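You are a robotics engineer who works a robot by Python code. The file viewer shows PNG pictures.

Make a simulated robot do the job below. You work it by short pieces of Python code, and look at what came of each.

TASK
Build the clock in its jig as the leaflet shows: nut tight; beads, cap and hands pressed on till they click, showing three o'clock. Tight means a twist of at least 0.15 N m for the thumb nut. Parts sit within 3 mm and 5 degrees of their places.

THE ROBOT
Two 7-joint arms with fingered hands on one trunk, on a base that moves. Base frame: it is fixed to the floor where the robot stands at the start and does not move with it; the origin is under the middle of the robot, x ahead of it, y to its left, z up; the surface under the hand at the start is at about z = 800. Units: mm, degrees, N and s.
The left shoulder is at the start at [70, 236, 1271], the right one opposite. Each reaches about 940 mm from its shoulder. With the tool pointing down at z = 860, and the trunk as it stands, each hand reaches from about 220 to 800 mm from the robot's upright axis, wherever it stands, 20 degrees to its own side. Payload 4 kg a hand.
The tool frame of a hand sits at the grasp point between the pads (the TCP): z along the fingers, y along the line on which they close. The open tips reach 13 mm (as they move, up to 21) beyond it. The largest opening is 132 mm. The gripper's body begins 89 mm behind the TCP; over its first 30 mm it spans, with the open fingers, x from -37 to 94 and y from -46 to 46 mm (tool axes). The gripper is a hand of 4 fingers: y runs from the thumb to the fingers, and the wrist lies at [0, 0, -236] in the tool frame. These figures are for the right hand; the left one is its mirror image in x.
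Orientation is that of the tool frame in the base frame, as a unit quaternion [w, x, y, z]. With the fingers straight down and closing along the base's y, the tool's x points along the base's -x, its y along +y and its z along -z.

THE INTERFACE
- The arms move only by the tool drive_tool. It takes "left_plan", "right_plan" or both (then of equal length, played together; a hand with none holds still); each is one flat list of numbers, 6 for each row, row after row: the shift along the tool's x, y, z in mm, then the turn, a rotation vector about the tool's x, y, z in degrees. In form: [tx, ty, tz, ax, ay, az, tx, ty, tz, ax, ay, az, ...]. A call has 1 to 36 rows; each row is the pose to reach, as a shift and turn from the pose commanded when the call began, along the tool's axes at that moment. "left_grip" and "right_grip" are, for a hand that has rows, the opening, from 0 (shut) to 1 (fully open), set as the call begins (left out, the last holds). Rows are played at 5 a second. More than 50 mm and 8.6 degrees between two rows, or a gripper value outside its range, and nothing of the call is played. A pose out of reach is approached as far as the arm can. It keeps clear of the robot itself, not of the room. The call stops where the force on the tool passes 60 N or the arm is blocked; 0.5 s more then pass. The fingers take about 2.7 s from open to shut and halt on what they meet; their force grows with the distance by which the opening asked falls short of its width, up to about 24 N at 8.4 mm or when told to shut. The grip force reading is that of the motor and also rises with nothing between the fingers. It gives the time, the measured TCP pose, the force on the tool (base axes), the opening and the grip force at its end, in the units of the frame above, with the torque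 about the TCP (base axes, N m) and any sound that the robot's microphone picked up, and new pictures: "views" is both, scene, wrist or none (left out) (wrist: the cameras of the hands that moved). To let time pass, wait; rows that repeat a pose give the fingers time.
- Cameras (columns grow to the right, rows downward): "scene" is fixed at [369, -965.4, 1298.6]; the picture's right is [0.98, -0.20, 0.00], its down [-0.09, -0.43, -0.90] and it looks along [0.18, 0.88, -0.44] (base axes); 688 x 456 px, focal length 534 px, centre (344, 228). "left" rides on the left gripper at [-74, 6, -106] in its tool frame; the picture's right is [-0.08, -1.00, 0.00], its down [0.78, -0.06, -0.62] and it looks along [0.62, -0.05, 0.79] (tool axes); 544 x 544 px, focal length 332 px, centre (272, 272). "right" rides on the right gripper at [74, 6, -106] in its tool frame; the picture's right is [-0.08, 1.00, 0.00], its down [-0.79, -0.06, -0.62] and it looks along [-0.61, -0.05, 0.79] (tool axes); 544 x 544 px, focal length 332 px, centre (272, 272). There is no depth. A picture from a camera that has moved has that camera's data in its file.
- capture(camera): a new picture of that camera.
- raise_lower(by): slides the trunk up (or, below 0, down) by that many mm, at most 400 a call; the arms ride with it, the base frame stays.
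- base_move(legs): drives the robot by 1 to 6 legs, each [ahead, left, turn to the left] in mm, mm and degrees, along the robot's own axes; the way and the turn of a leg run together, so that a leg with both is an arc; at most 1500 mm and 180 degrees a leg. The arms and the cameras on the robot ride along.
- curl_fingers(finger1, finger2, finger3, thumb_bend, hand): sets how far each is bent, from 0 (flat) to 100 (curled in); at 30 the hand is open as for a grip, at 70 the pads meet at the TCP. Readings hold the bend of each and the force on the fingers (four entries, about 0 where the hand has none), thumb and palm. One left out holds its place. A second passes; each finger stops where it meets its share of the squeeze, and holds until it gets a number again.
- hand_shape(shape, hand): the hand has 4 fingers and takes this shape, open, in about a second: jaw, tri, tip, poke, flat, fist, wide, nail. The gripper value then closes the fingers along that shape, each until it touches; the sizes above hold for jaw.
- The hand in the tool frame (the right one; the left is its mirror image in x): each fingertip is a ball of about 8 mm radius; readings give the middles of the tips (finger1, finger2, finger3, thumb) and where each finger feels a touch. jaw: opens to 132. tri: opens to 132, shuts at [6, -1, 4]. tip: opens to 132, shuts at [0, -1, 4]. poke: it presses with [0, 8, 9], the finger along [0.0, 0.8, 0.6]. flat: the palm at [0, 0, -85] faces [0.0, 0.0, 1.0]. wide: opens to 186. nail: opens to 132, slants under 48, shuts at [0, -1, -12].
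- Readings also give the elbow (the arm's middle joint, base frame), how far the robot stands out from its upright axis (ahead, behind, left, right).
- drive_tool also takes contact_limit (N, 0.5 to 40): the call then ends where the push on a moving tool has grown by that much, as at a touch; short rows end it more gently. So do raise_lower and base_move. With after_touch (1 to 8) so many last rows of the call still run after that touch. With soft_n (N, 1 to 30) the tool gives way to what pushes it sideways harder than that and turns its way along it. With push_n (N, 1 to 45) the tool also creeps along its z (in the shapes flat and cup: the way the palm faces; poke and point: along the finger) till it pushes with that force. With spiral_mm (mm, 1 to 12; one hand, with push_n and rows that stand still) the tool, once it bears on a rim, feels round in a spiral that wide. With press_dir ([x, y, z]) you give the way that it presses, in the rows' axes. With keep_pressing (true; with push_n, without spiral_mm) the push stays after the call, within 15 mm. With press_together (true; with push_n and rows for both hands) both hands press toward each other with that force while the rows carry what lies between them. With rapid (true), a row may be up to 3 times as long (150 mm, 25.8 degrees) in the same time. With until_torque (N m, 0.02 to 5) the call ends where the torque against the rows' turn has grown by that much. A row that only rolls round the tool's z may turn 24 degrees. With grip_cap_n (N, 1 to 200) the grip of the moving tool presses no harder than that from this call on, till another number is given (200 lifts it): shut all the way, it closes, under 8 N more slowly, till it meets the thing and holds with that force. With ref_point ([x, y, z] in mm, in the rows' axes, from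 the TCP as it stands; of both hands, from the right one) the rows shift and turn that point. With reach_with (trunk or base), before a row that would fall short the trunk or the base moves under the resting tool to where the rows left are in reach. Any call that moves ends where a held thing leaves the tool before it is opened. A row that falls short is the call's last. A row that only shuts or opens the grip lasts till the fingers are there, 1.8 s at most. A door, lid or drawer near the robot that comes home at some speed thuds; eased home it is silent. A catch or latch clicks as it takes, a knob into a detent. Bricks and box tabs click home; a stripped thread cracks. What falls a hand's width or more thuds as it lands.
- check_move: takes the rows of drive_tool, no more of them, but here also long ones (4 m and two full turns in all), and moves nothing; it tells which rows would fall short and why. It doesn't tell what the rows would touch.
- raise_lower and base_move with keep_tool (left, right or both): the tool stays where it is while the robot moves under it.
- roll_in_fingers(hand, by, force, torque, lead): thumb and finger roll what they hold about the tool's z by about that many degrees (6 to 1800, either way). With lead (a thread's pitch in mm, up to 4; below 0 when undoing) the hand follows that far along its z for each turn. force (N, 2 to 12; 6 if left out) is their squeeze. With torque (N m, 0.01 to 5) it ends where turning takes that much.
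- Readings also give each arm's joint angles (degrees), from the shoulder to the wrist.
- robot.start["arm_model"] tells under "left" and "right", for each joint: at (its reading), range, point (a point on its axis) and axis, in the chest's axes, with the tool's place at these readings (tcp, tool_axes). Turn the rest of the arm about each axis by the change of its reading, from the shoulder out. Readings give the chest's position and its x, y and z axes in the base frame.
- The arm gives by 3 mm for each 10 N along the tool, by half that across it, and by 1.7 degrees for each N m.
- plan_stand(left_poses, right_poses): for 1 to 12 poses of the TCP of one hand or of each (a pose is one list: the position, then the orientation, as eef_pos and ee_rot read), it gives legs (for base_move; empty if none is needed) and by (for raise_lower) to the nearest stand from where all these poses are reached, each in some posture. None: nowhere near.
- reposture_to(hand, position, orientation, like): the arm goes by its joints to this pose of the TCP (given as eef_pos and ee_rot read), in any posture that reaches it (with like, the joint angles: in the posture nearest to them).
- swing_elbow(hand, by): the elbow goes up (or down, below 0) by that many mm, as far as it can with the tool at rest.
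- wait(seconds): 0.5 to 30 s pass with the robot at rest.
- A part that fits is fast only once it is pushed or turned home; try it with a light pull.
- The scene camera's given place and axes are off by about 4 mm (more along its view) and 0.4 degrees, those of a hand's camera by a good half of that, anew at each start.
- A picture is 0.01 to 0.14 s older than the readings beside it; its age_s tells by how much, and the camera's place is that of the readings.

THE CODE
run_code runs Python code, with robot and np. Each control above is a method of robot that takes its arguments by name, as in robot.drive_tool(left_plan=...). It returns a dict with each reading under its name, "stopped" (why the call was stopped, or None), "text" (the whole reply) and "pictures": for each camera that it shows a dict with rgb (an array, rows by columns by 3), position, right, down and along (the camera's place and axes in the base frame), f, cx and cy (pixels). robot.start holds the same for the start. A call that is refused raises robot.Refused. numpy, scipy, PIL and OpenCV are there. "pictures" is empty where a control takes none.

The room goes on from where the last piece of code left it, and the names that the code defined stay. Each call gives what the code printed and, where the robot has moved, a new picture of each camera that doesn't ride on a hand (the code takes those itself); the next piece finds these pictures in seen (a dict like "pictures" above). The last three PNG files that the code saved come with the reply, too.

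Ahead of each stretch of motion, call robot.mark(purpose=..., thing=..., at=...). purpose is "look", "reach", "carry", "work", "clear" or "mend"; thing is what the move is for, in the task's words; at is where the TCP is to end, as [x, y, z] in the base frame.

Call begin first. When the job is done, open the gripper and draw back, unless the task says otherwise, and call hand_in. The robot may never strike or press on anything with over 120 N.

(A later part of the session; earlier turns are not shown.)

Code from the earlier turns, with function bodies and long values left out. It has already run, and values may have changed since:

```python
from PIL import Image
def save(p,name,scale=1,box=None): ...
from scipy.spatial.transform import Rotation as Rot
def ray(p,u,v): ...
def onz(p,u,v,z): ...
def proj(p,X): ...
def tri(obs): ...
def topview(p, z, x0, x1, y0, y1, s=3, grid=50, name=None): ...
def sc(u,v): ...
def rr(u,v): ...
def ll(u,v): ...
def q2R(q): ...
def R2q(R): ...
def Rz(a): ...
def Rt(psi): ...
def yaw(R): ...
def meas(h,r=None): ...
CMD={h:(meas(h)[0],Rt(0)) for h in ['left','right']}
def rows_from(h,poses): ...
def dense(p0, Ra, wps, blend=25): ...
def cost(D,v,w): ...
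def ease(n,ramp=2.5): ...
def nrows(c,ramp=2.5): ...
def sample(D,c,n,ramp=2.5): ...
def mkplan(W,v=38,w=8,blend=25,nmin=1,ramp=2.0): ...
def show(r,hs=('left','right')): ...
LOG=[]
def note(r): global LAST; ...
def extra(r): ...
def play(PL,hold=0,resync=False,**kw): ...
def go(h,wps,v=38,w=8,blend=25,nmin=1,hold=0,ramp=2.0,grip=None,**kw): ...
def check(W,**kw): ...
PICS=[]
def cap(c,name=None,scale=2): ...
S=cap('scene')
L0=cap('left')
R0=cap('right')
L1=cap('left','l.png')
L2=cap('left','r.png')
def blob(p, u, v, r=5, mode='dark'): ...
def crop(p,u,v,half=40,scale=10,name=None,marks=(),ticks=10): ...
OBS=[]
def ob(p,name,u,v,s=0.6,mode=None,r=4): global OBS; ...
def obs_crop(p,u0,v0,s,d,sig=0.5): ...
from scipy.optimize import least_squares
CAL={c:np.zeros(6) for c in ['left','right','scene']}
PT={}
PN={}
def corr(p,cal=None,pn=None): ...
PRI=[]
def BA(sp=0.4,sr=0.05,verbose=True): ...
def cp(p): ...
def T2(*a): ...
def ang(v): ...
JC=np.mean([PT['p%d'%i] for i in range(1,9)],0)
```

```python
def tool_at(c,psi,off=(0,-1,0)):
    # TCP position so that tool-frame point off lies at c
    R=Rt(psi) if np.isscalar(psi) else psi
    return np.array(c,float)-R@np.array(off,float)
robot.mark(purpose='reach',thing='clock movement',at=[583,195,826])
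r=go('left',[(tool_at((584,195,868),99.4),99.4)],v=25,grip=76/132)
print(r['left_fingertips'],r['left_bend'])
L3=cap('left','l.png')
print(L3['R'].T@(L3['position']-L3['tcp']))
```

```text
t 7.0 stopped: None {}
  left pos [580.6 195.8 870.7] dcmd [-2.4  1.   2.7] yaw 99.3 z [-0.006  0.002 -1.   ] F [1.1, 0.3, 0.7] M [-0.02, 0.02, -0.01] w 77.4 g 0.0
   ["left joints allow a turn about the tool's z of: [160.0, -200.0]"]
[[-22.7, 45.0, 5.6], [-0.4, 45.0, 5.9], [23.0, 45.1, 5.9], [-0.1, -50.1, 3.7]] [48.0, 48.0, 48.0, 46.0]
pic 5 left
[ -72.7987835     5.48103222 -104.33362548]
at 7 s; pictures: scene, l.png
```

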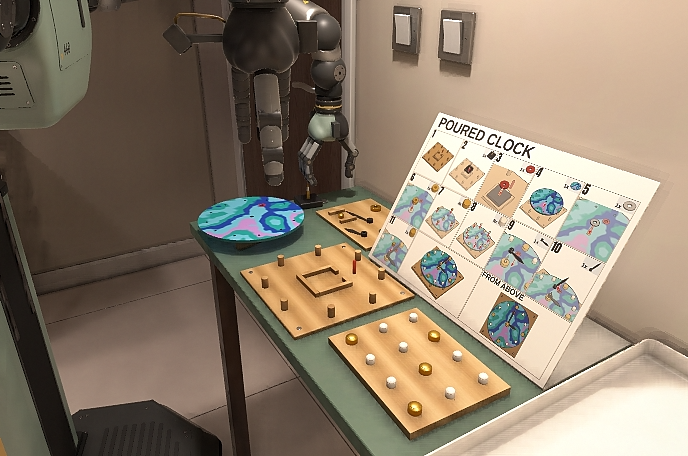

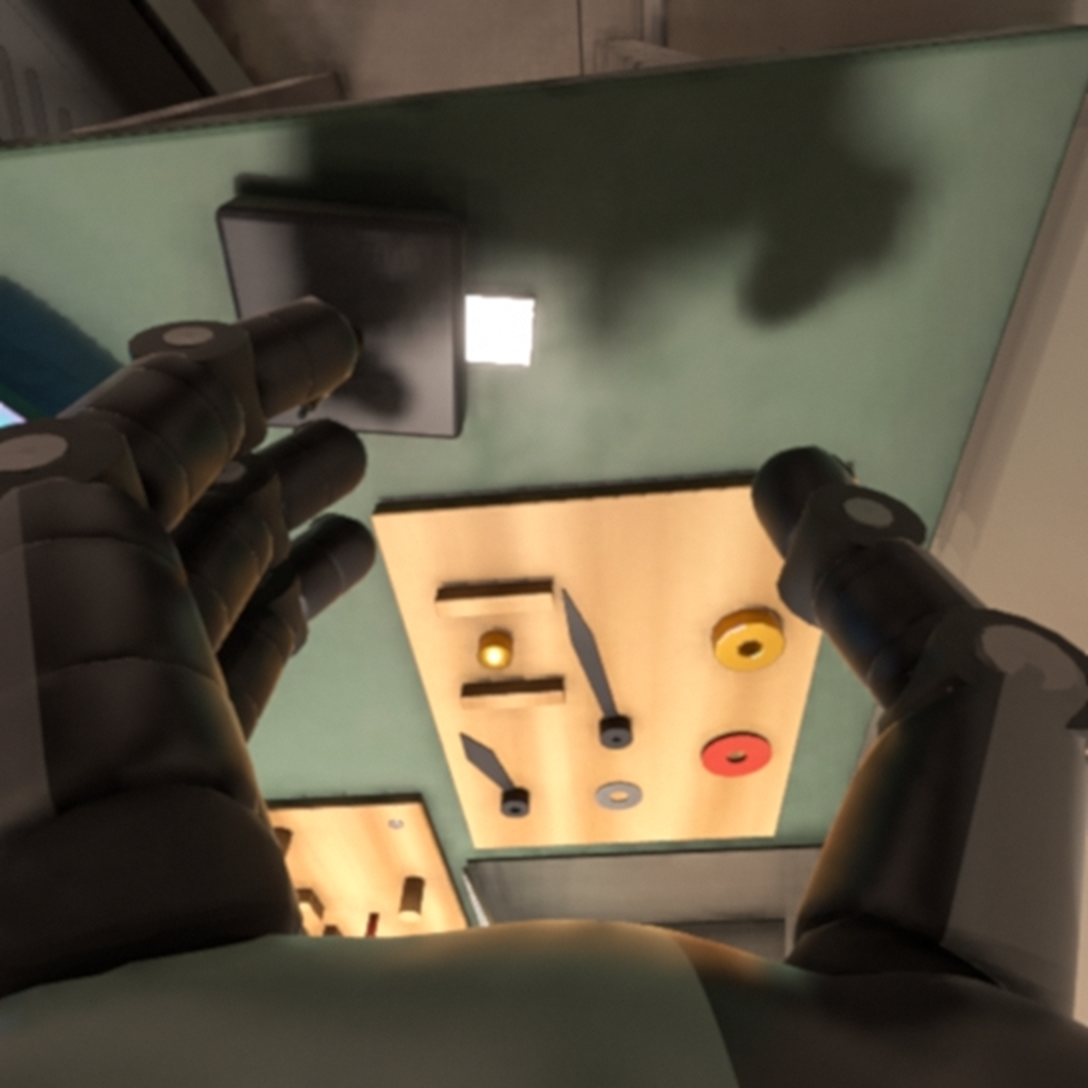

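```python
print(r['text'])
S1=cap('scene')
a=crop(S,325,175,60,5);b=crop(S1,325,175,60,5)
Image.fromarray(np.hstack([a,b])).save('s.png')
print(proj(cp(L3),[[584,195,815],PT['mtip'],PT['tA'],PT['nut'],PT['mh']])*2)
topview(cp(L3),815,490,640,130,260,s=7,grid=10,name='l.png')
print([ (x['t'],x['chest position'],x['left_joint angles']) for x in LOG])
```

```text
t: 7.0
left_eef_pos: [580.6, 195.8, 870.7]
left_ee_rot: [0.001, 0.762, -0.647, -0.003]
left_ft_force: [1.1, 0.3, 0.7]
left_moment: [-0.02, 0.02, -0.01]
left_grip_width: 77.4
left_grasp_force: 0.0
left_shape: jaw
left_bend: [48.0, 48.0, 48.0, 46.0]
left_finger forces: [0.1, 0.0, 0.1, 0.1, 0.0, 0.0]
left_fingertips: [[-22.7, 45.0, 5.6], [-0.4, 45.0, 5.9], [23.0, 45.1, 5.9], [-0.1, -50.1, 3.7]]
left_joint angles: [99.3, 27.5, -122.3, 85.5, -62.7, 10.4, -22.6]
left_elbow: [390.7, 371.0, 1304.8]
right_eef_pos: [407.8, -383.4, 1118.8]
right_ee_rot: [0.0, 0.0, 1.0, 0.001]
right_ft_force: [0.6, -0.9, 0.9]
right_moment: [-0.01, 0.0, 0.04]
right_grip_width: 131.8
right_grasp_force: 0.1
right_shape: jaw
right_bend: [30.0, 30.0, 30.0, 30.0]
right_finger forces: [0.0, 0.0, 0.1, 0.1, 0.0, 0.0]
right_fingertips: [[22.3, 73.5, 4.6], [-0.2, 74.0, 5.0], [-23.4, 74.1, 4.3], [-0.2, -75.0, 3.9]]
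right_joint angles: [-12.0, 125.6, 21.2, 123.0, -74.0, 31.9, 48.2]
right_elbow: [142.9, -510.1, 1471.9]
left joints allow a turn about the tool's z of: [160.0, -200.0]
trunk travel left (down, up): [-750.0, 190.0]
robot x, y, heading: [-0.5, -2.5, 0.2]
stands out: [658.0, 288.0, 455.0, 598.0]
chest position: [3.9, -0.2, 1270.9]
chest axes: [[1.0, 0.0, -0.0033], [0.0, 1.0, 0.0007], [0.0033, -0.0007, 1.0]]
pic 6 scene
[[562.39860842 369.3372139 ]
 [565.80715671 450.20515832]
 [368.71815515 510.85085506]
 [748.42061913 642.66794246]
 [614.26107598 737.72428576]]
[(3.1, [5.0, -0.6, 1271.6], [118.4, 28.0, -114.7, 107.7, -72.2, 20.3, -46.5]), (5.3, [3.9, -1.7, 1271.1], [106.9, 29.0, -117.2, 93.6, -70.1, 13.5, -15.3]), (7.0, [3.9, -0.2, 1270.9], [99.3, 27.5, -122.3, 85.5, -62.7, 10.4, -22.6])]
at 7 s; pictures: s.png, l.png
```

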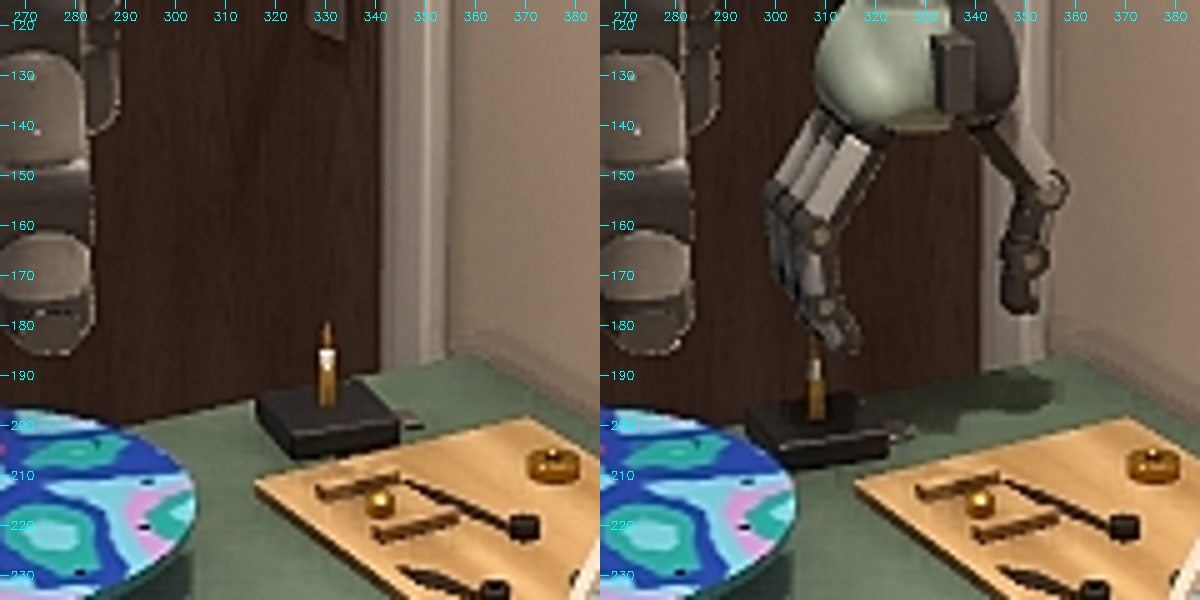

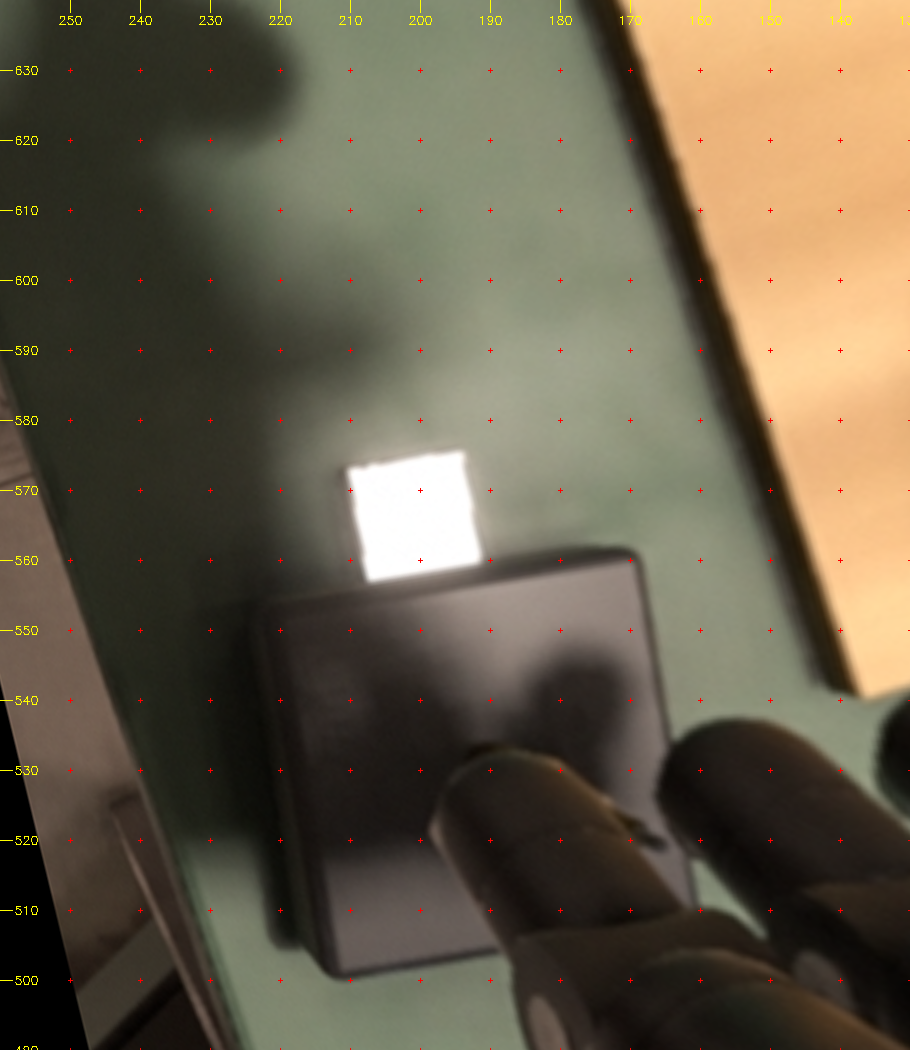

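```python
crop(L3,300,340,120,5,'l.png');crop(L3,190,150,100,6,'r.png');
```

```text
at 7 s; pictures: l.png, r.png
```

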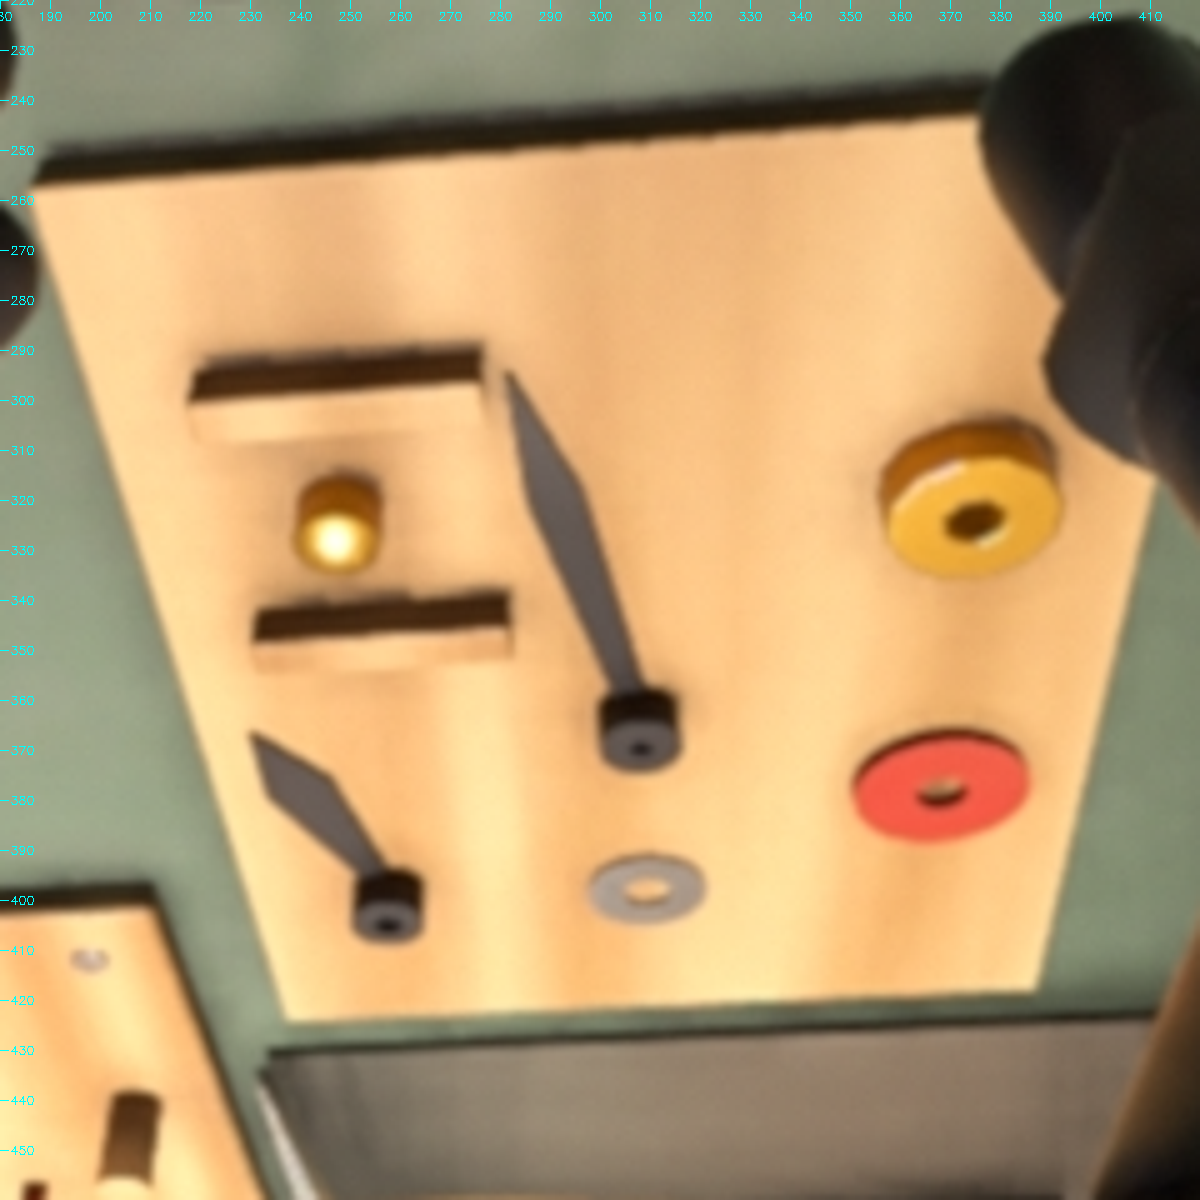

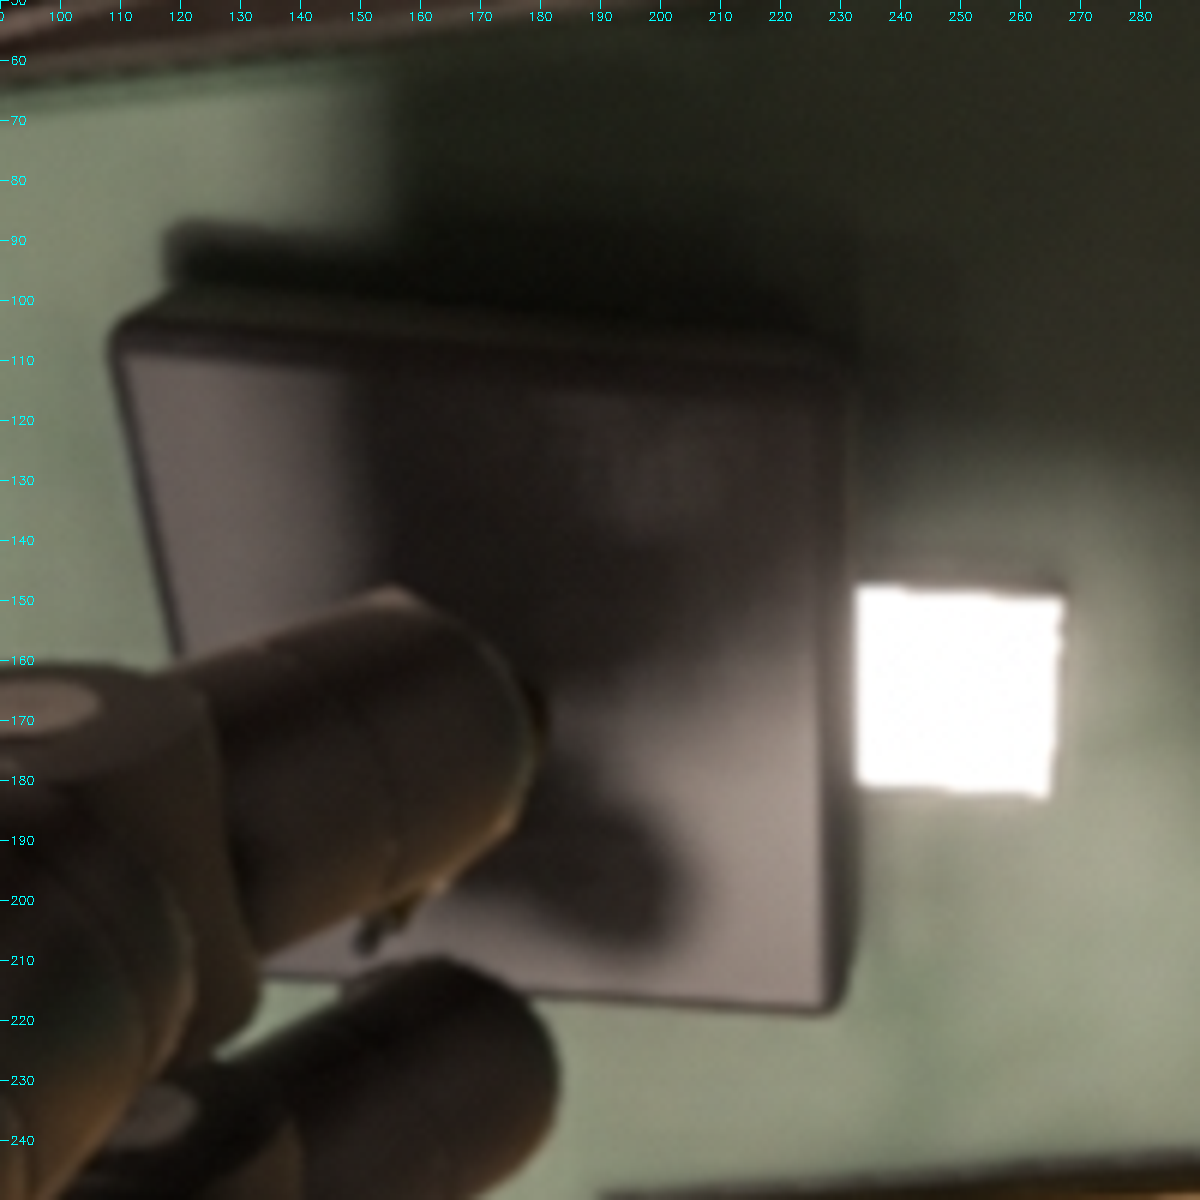

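```python
obs_crop(L3,180,220,5,dict(tA=(32,188),tB=(286,1022),tD=(1036,991),mh=(641,748),hh=(388,925),wash=(647,888),red=(941,792),nut=(974,521),mt=(506,369),ht=(250,731),sFL=(89,960)),0.4)
obs_crop(L2,220,170,6,dict(tD=(980,1038)),0.4)
OBS=[o for o in OBS if o[1] not in('mA','mB','mC','mD')]
BA()
q=cp(L3)
for z in (814,816,818):
    A=onz(q,90+124/6,50+353/6,z);C=onz(q,90+820/6,50+1005/6,z);B=onz(q,90+262/6,50+973/6,z)
    print(z,((A+C)/2).round(1),np.linalg.norm(A-C)/2**.5,ang(C-A)+45,ang(C-B))
print(T2((L3,90+367/6,50+942/6),(S1,307.8,179.5)), onz(q,90+367/6,50+942/6,PT['mtip'][2]))
```

```text
left [-2.05  2.42  2.44 -0.4  -0.05  0.26] sd [0.87 1.69 1.79 0.14 0.14 0.14]
right [ 0.17  0.73  2.46 -0.02 -0.15  0.12] sd [1.96 1.93 2.19 0.22 0.23 0.2 ]
scene [ 1.61 -2.71 -0.19  0.01  0.24 -0.01] sd [3.3  3.72 3.61 0.19 0.16 0.19]
pn 0 [ 0. -0. -0.  0.  0. -0.]
pn 1 [-0.03 -0.06  0.06  0.01 -0.01  0.02]
pn 2 [ 0.    0.02  0.04 -0.   -0.    0.  ]
pn 3 [-0.03  0.31 -0.2  -0.01  0.   -0.04]
pn 4 [ 0.26  0.22  0.48 -0.02  0.02  0.03]
pn 5 [-0.25 -0.43 -0.25  0.01 -0.01 -0.  ]
cost 50.2 n 124
big []
d12 [430.1 156.7 832.2]; d1 [467.2 126.7 832.6]; d3 [476.6  34.9 832.2]; d4 [446.4  -2.1 832.1]; d5 [401.7 -19.3 831.7]; d6 [354.9 -11.2 832.4]; d7 [318.1  18.8 832.5]; d8 [300.5  63.3 831.8]; d9 [308.7 110.2 832.2]; d10 [338.8 147.3 832.4]; d11 [382.8 164.2 831.4]; dc [392.5  72.5 832. ]; d2 [483.9  81.6 831.5]; sFL [563.8 -52.4 806.4]; sNL [ 379.4 -114.9  807.4]; sNR [ 442.1 -299.3  807.3]; p8 [ 579.2 -108.3  825. ]; p7 [509.5 -73.6 825.4]; p6 [435.4 -98.8 824.7]; p5 [ 401.5 -168.6  824.5]; p4 [ 426.1 -242.9  824.6]; p3 [ 496.4 -277.2  825.4]; pin [ 561.3 -154.   832.5]; sFR [ 626.8 -236.9  807. ]; p1 [ 604.8 -182.2  824.7]; p2 [ 569.9 -252.5  825. ]; tA [538.1 130.7 804.7]; tB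 [605.4 -68.1 806.1]; tC [678.2 179.5 805.2]; mtip [584.1 194.7 854.6]; mh [643.6  48.6 814. ]; hh [614.9 -12.7 814.3]; wash [661.6  -2.4 806.4]; red [699.5  42.7 809.2]; nut [673.1 111.  814.3]; mt [604.1 116.2 806.1]; ht [582.6  28.2 806.8]; tD [747.5 -19.3 806.6]; 
814 [529.7 191.4 814. ] 50.9290757633897 9.295202960070192 9.876915340978732
816 [530.1 192.3 816. ] 50.295669203509824 9.29520296007022 9.87691534097872
818 [530.5 193.2 818. ] 49.66226264362994 9.295202960070199 9.87691534097873
(array([530.5, 194.1, 859.2]), [0.4, 0.4]) [529.72516873 191.40154164 854.63623201]
at 7 s; pictures: none, as the robot has not moved
```

```python
MOUNT={'left':np.array([-73.6,5.7,-105.6]),'right':np.array([73.6,5.7,-105.6])}
def Bm(p):
    B=np.stack([p['right'],p['down'],p['along']],1);U,_,Vt=np.linalg.svd(B);return U@Vt
MR={h:Rot.from_matrix([p['R'].T@Bm(p) for p in PICS if p['cam']==h]).mean().as_matrix() for h in MOUNT}
def camtcp(p):
    R=Bm(p)@MR[p['cam']].T
    return p['position']-R@MOUNT[p['cam']],R
for p in PICS:
    if p['cam']=='left':
        c,R=camtcp(p); print(p['id'],(c-p['cmd'][0]).round(2),(p['tcp']-p['cmd'][0]).round(2),Rot.from_matrix(R@p['cmd'][1].T).as_rotvec(degrees=True).round(2),Rot.from_matrix(p['R']@p['cmd'][1].T).as_rotvec(degrees=True).round(2))
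def sync(h,p=None):
    p=p or cap(h)
    c,R=camtcp(p); CMD[h]=(0.7*c+0.3*p['tcp'],CMD[h][1]); return p
sync('left',L3)
robot.mark(purpose='reach',thing='clock movement',at=[528,192,818])
g=tool_at((530,192.3,818.3),99.3,(0,-2.2,0)); p0=CMD['left'][0]
r=go('left',[(p0+[-3,0,10],99.3),((g[0],g[1],878),99.3),(g,99.3)],v=20,blend=20)
L4=cap('left','l.png'); print(camtcp(L4)[0]-g)
```

```text
1 [ 0.79 -1.39  0.78] [0. 0. 0.] [0.04 0.06 0.05] [0.   0.11 0.  ]
3 [-0.65  0.25  0.78] [-0.9  0.9  1.6] [ 0.06  0.08 -0.05] [ 0.05  0.16 -0.05]
4 [-2.45  1.25  0.83] [-1.6  1.8  0.7] [-0.13  0.1   0.16] [-0.09  0.07  0.2 ]
5 [-2.01  0.1   1.52] [-2.41  0.96  2.7 ] [ 0.07  0.3  -0.08] [ 0.14  0.34 -0.07]
t 8.9 stopped: None {}
  left pos [527.  194.  818.6] dcmd [-0.8  2.1  0.3] yaw 99.3 z [-0.006  0.002 -1.   ] F [0.0, 0.0, 1.1] M [0.0, -0.02, 0.02] w 76.4 g 0.0
   ["left joints allow a turn about the tool's z of: [160.0, -200.0]"]
pic 7 left
[ 0.54399129  1.57956982 -1.36454693]
at 9 s; pictures: scene, l.png
```

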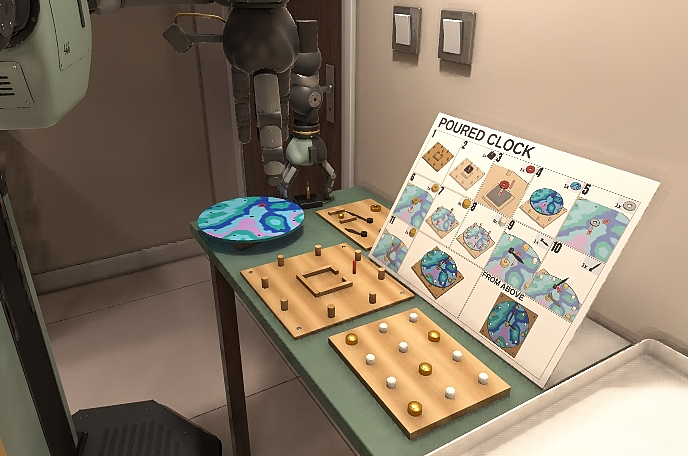

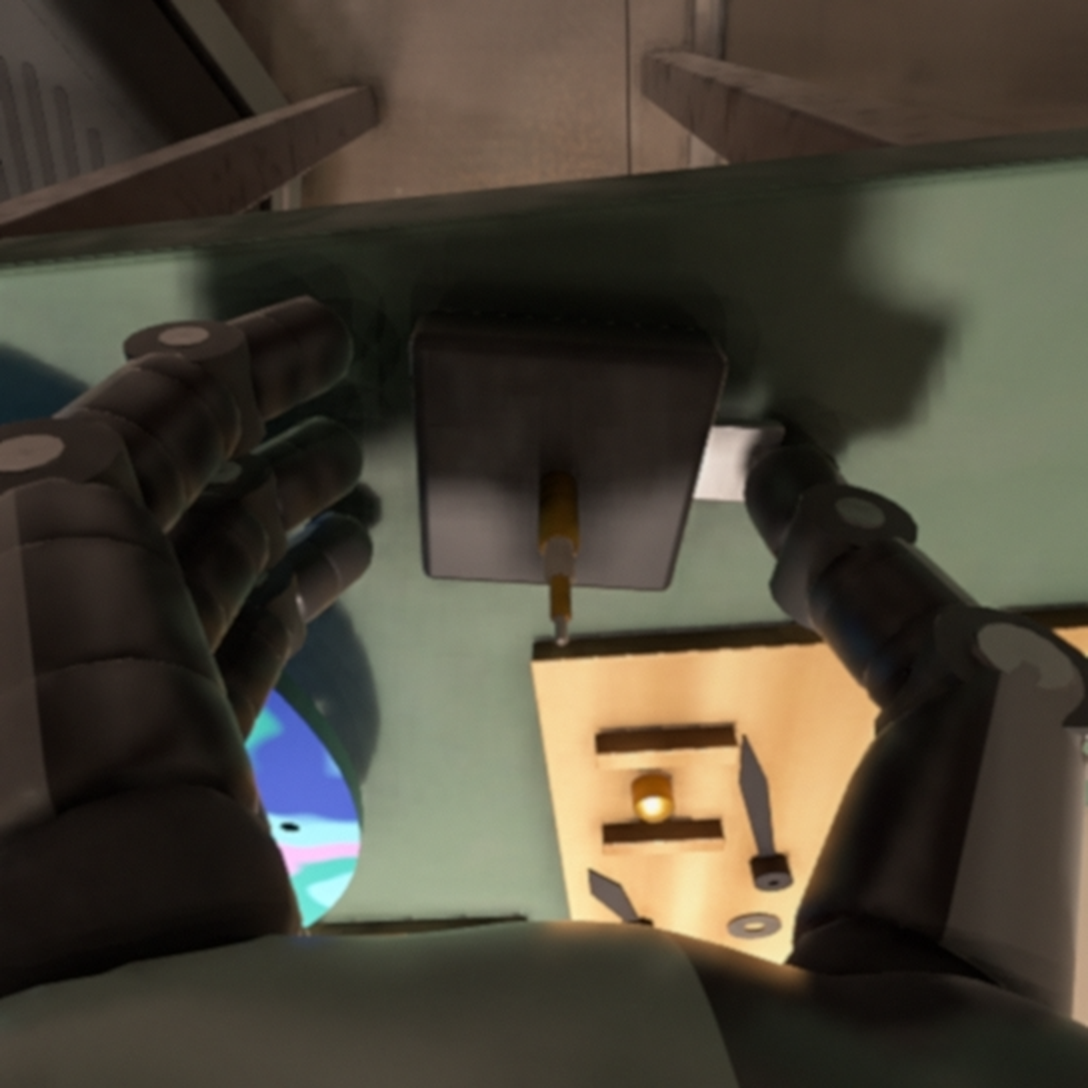

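```python
crop(L4,285,240,100,6,'l.png');crop(L4,330,400,80,6,'r.png');
```

```text
at 9 s; pictures: l.png, r.png
```

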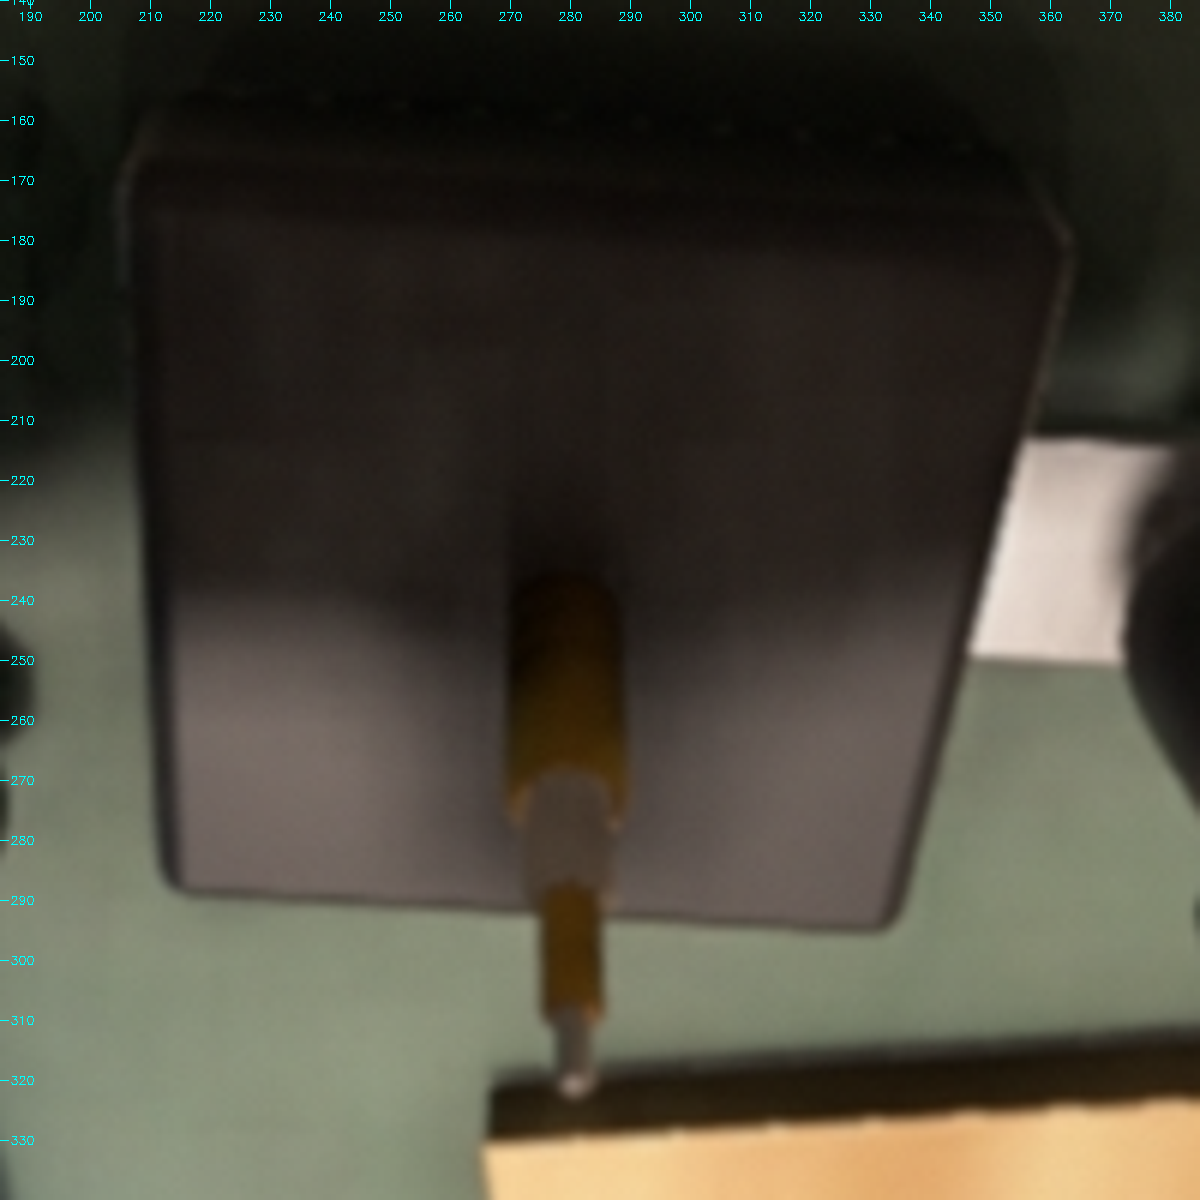

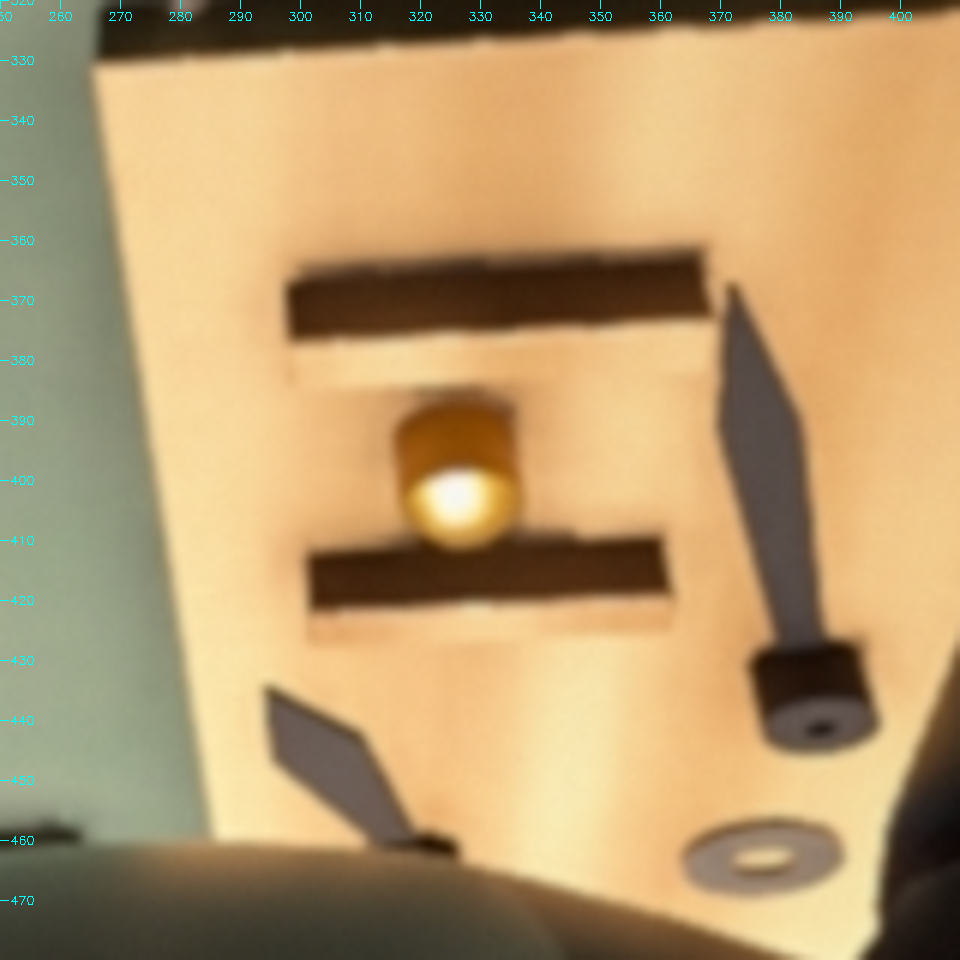

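```python
obs_crop(L4,250,320,6,dict(tA=(93,66),mh=(821,728),wash=(763,857),mt=(732,281),ht=(263,685)),0.4)
ob(L4,'d2',290/2,827/2,mode='dark',r=7)
obs_crop(L4,185,140,6,dict(m2tip=(574,1084),m2C=(876,924),m2B=(182,884)),0.5)
obs_crop(L3,90,50,6,dict(m2tip=(367,942),m2C=(818,1005)),0.6)
ob(S1,'m2tip',307.8,179.5,1.5)
BA(sp=0.6,sr=0.06)
q=cp(L4); c=PT['m2tip']
def zline(q,c,v):
    zs=np.linspace(795,875,801); vv=proj(q,np.c_[np.full(801,c[0]),np.full(801,c[1]),zs])[:,1]; return np.interp(v,vv,zs)
def width(q,X,px): return px*((X-q['position'])@q['along'])/q['f']
for nm,y,w in [('base',620,108),('bush top',800,122),('hour top',905,92),('min top',1018,62),('tip',1084,36)]:
    z=zline(q,c,140+y/6); print(nm,round(z,1),round(width(q,np.array([c[0],c[1],z]),w/6),1))
print('far edge len',np.linalg.norm(onz(q,185+876/6,140+924/6,PT['m2C'][2])-onz(q,185+182/6,140+884/6,PT['m2C'][2])))
```

```text
left [-1.59  2.71  2.36 -0.33 -0.09  0.24] sd [0.9  1.69 1.83 0.13 0.14 0.14]
right [-0.07  0.73  2.57 -0.01 -0.18  0.11] sd [1.96 1.94 2.24 0.22 0.23 0.21]
scene [ 2.38 -2.05 -1.45  0.02  0.21  0.04] sd [3.35 3.65 3.46 0.18 0.16 0.19]
pn 0 [ 0. -0. -0.  0.  0.  0.]
pn 1 [-0.08 -0.    0.1   0.   -0.01  0.02]
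pn 2 [-0.    0.04  0.09 -0.   -0.01  0.  ]
pn 3 [-0.03  0.36 -0.26  0.    0.   -0.05]
pn 4 [ 0.34  0.16  0.59 -0.02  0.02  0.03]
pn 5 [-0.3  -0.75 -0.5   0.04  0.   -0.02]
pn 6 [-0.  0.  0. -0. -0. -0.]
pn 7 [-0.01  0.28  0.17 -0.03 -0.02  0.03]
cost 54.9 n 140
big [(6, 'm2tip', array([-0. ,  1.9]))]
d12 [430.2 156.7 831.9]; d1 [467.3 126.7 832.3]; d3 [476.8  34.7 831.8]; d4 [446.5  -2.3 831.6]; d5 [401.8 -19.5 831.3]; d6 [354.9 -11.4 832. ]; d7 [318.1  18.6 832.2]; d8 [300.5  63.2 831.5]; d9 [308.6 110.2 832. ]; d10 [338.8 147.3 832.2]; d11 [382.8 164.2 831.1]; dc [392.6  72.4 831.6]; d2 [484.1  81.5 831.1]; sFL [564.1 -52.6 805.8]; sNL [ 379.5 -115.1  806.9]; sNR [ 442.3 -299.7  806.5]; p8 [ 579.5 -108.6  824.3]; p7 [509.8 -73.9 824.9]; p6 [435.6 -99.1 824.2]; p5 [ 401.6 -168.9  824. ]; p4 [ 426.2 -243.2  824. ]; p3 [ 496.6 -277.6  824.8]; pin [ 561.7 -154.3  831.9]; sFR [ 627.2 -237.2  806.2]; p1 [ 605.1 -182.5  824. ]; p2 [ 570.2 -252.9  824.3]; tA [538.2 130.8 804.5]; tB [605.8 -68.4 805.4]; tC [678.8 179.6 804.6]; mtip [584.5 194.8 854.2]; mh [644.2  48.3 813.1]; hh [615.4 -13.  813.5]; wash [662.2  -2.6 805.6]; red [700.3  42.4 808.3]; nut [673.8 110.9 813.4]; mt [604.5 116.2 805.5]; ht [583.   27.4 805.5]; tD [748.4 -19.7 805.6]; m2tip [529.8 191.8 855. ]; m2C [559.  170.4 812.9]; 
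base 813.9 7.0
bush top 832.7 7.0
hour top 841.8 5.0
min top 850.5 3.1
tip 855.0 1.8
far edge len 51.114018256813225
at 9 s; pictures: none, as the robot has not moved
```

```python
def toolcam(h,cal=None):
    # camera of hand h expressed in its tool frame
    p=dict(cam=h,id=-1,position=MOUNT[h].copy(),right=MR[h][:,0],down=MR[h][:,1],along=MR[h][:,2],f=332.0,cx=272.,cy=272.)
    return corr(p,cal)
def sphere_outline(q,c,r,n=40):
    d=np.array(c,float)-q['position'];D=np.linalg.norm(d);d/=D
    a=np.cross(d,[0.3,0.2,1]);a/=np.linalg.norm(a);b=np.cross(d,a)
    t=np.linspace(0,2*np.pi,n,endpoint=False)
    return proj(q,np.array(c)-d*r*r/D+(np.outer(np.cos(t),a)+np.outer(np.sin(t),b))*r*np.sqrt(1-r*r/D/D))
tc=toolcam('left'); print(tc['position'],L4['tips'])
mk=[tuple(x) for t in L4['tips'] for x in sphere_outline(tc,t,8)]
g=dict(L4); g['rgb']=(255*(L4['rgb']/255.)**0.55).astype(np.uint8)
crop(g,150,225,90,6,'l.png',mk);crop(g,400,250,60,8,'r.png',mk);
```

```text
[ -69.89741111    7.00901288 -105.42229766] [[-22.8, 45.2, 5.8], [0.0, 45.0, 4.2], [23.2, 45.5, 5.0], [-0.1, -48.2, 4.4]]
at 9 s; pictures: l.png, r.png
```

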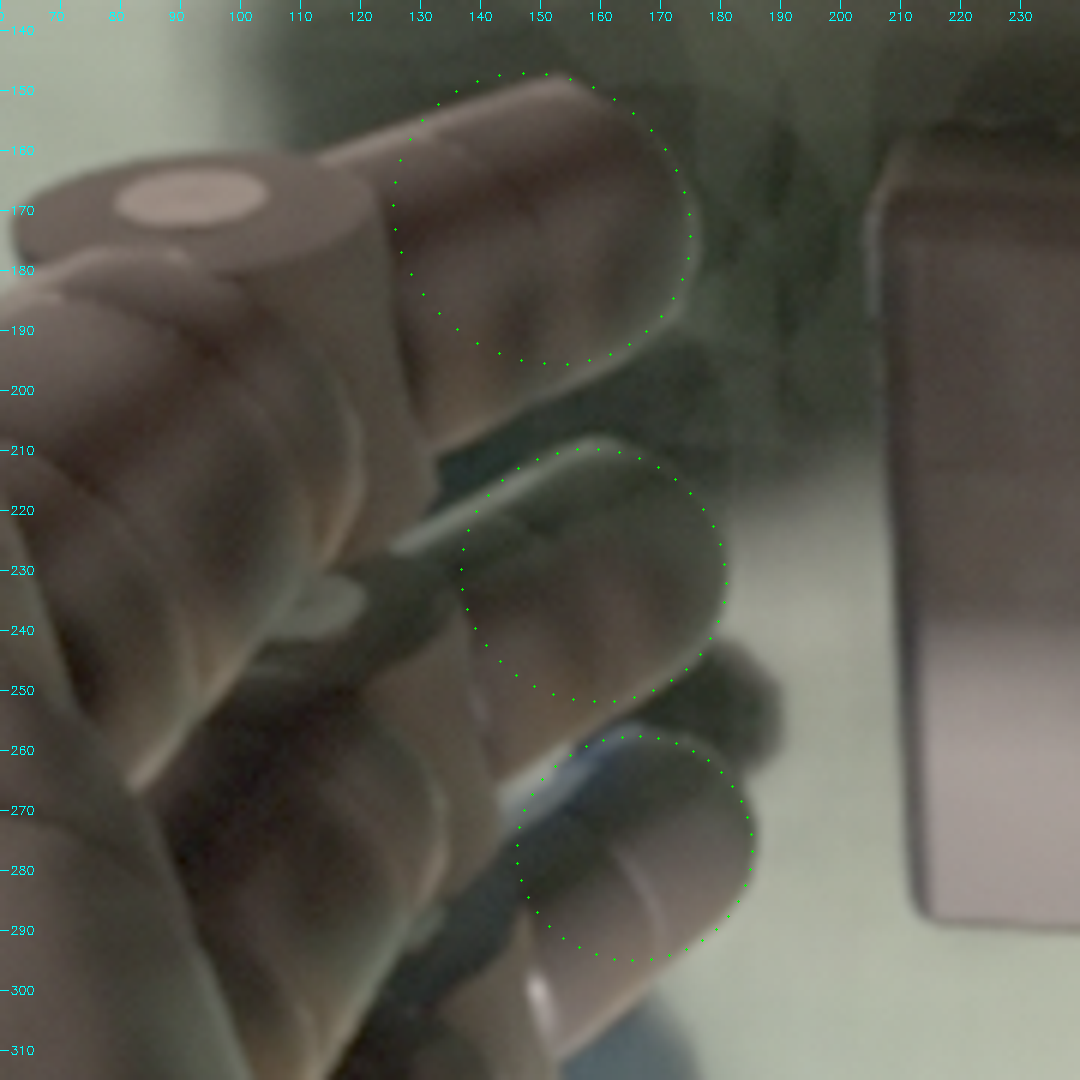

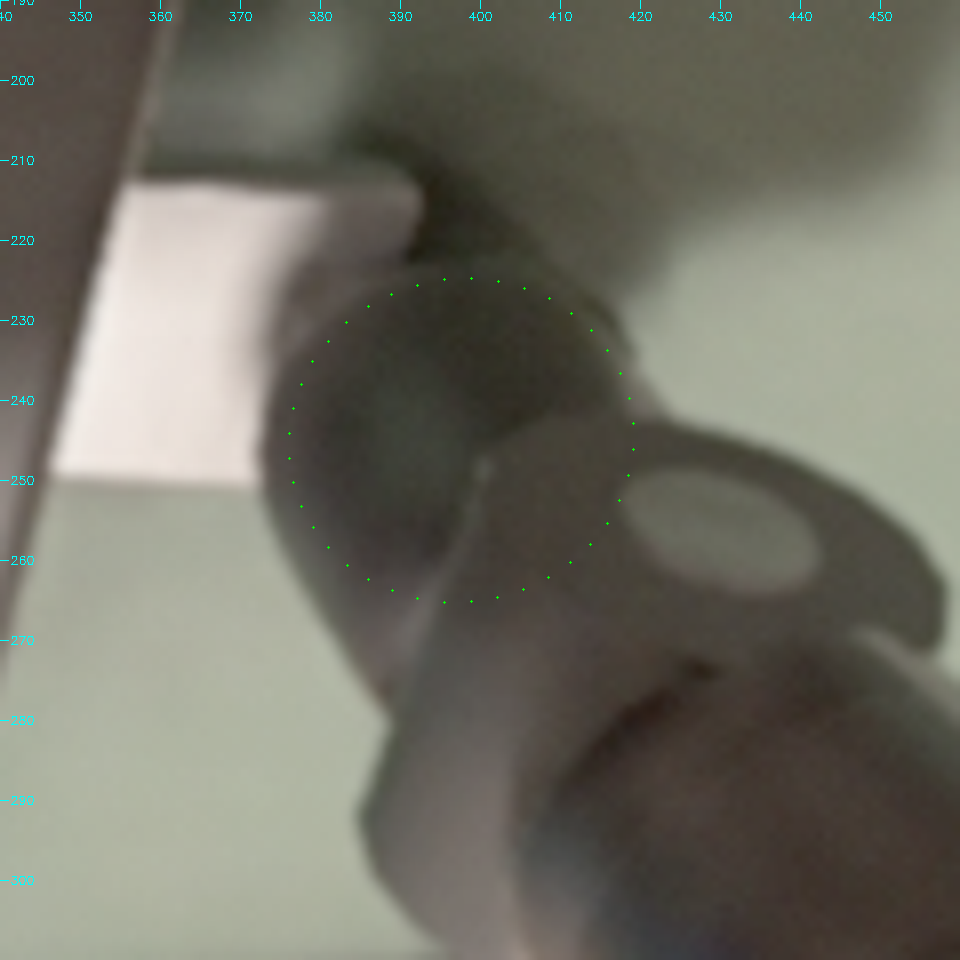

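```python
print('tab',T2((L3,90+1063/6,50+598/6),(L4,392.5,213.2)))
q=cp(L4); ctcp=camtcp(L4)[0]+0; 
def tcp_of(p):
    # TCP pose consistent with the fitted camera pose
    q=cp(p); t=toolcam(p['cam']); R=Bm(q)@Bm(t).T
    return q['position']-R@t['position'],R
t,R=tcp_of(L4); print(t, R.T@(np.array([*PT['m2tip'][:2],813.5])-t))
CMD['left']=(t,CMD['left'][1])
g=tool_at((*PT['m2tip'][:2],815.0),99.3,(0,-1.5,0))
go('left',[(g,99.3)],nmin=2)
r=go('left',[(g,99.3)],hold=1,grip=0.0,grip_cap_n=14)
print(r['left_fingertips'],r['left_finger forces'])
L5=cap('left','l.png')
```

```text
tab (array([573.3, 208.4, 801.6]), [0.6, 0.6])
[528.41153796 193.14235652 817.00315786] [ 1.57887527 -1.22105403  3.49211622]
t 9.7 stopped: None {}
  left pos [527.7 190.6 815.9] dcmd [-0.7 -0.9  0.9] yaw 99.2 z [-0.002  0.001 -1.   ] F [0.4, 0.9, 1.3] M [0.03, -0.08, -0.01] w 75.8 g 0.1
   ["left joints allow a turn about the tool's z of: [160.0, -200.0]"]
t 11.2 stopped: None {}
  left pos [527.8 190.6 816.2] dcmd [-0.6 -0.9  1.2] yaw 99.2 z [-0.002  0.001 -1.   ] F [0.4, -0.7, 2.2] M [0.01, -0.15, 0.0] w 57.7 g 13.8
   ["left joints allow a turn about the tool's z of: [160.0, -200.0]"]
[[-23.4, 35.7, 4.9], [0.7, 35.5, 5.2], [23.2, 36.7, 4.6], [-0.4, -39.9, 4.2]] [4.0, 4.2, 3.7, 0.0, 12.8, 0.0]
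pic 8 left
at 11 s; pictures: scene, l.png
```

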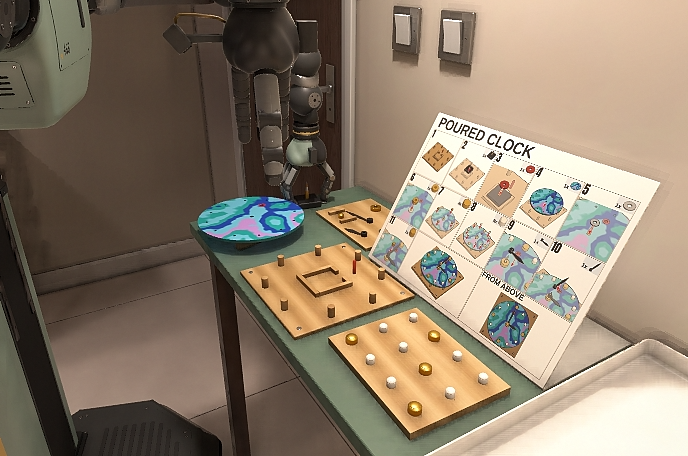

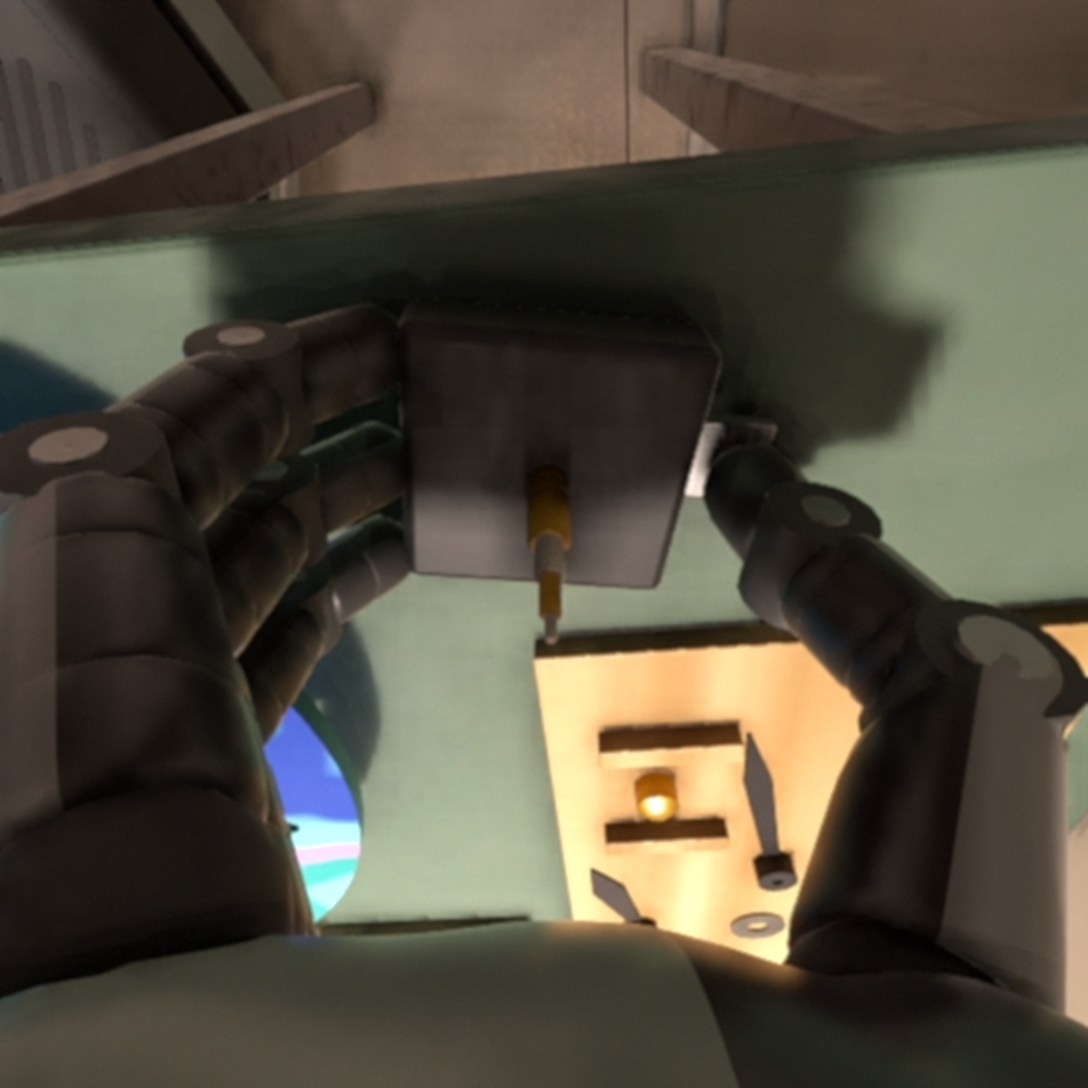

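```python
print(r['text'])
tc=toolcam('left')
mk=[tuple(x) for i,t in enumerate(L5['tips']) for x in sphere_outline(tc,t,9 if i==3 else 8)]
def gam(p,g=0.55):
    q=dict(p); q['rgb']=(255*(p['rgb']/255.)**g).astype(np.uint8); return q
crop(gam(L5),370,235,60,9,'l.png',mk);crop(gam(L5),210,235,90,6,'r.png',mk)
S2=cap('scene'); crop(gam(S2),308,190,40,12,'s.png');
```

```text
t: 11.2
left_eef_pos: [527.8, 190.6, 816.2]
left_ee_rot: [0.0, 0.762, -0.648, -0.001]
left_ft_force: [0.4, -0.7, 2.2]
left_mean force: [-0.03, -0.08, 1.27]
left_moment: [0.01, -0.15, 0.0]
left_grip_width: 57.7
left_grasp_force: 13.8
left_shape: jaw
left_bend: [54.0, 53.0, 53.0, 52.0]
left_finger forces: [4.0, 4.2, 3.7, 0.0, 12.8, 0.0]
left_fingertips: [[-23.4, 35.7, 4.9], [0.7, 35.5, 5.2], [23.2, 36.7, 4.6], [-0.4, -39.9, 4.2]]
left_touch: [[-22.8, 28.8, 4.8], [0.0, 28.9, 5.2], [23.0, 30.6, 4.8], [-4.7, -44.3, 12.9]]
left_joint angles: [93.7, 30.6, -122.3, 93.9, -59.4, 1.1, -18.0]
left_elbow: [385.2, 390.8, 1273.9]
right_eef_pos: [407.9, -384.3, 1119.1]
right_ee_rot: [0.0, 0.0, 1.0, 0.001]
right_ft_force: [0.4, 0.2, 0.3]
right_mean force: [0.03, 0.1, 0.01]
right_moment: [0.05, 0.05, 0.02]
right_grip_width: 131.8
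right_grasp_force: 0.1
right_shape: jaw
right_bend: [30.0, 30.0, 30.0, 30.0]
right_finger forces: [0.0, 0.0, 0.0, 0.0, 0.0, 0.1]
right_fingertips: [[22.3, 73.5, 4.6], [-0.2, 74.0, 5.0], [-23.4, 74.1, 4.3], [-0.2, -75.0, 3.9]]
right_joint angles: [-12.1, 125.7, 21.2, 123.0, -74.0, 31.9, 48.2]
right_elbow: [142.9, -510.1, 1471.9]
left joints allow a turn about the tool's z of: [160.0, -200.0]
trunk travel left (down, up): [-750.0, 190.0]
robot x, y, heading: [-0.5, -2.5, 0.2]
stands out: [603.0, 288.0, 471.0, 597.0]
chest position: [3.5, -0.2, 1270.9]
chest axes: [[1.0, 0.0, -0.0031], [0.0, 1.0, 0.0008], [0.0031, -0.0008, 1.0]]
pic 9 scene
at 11 s; pictures: l.png, r.png, s.png
```

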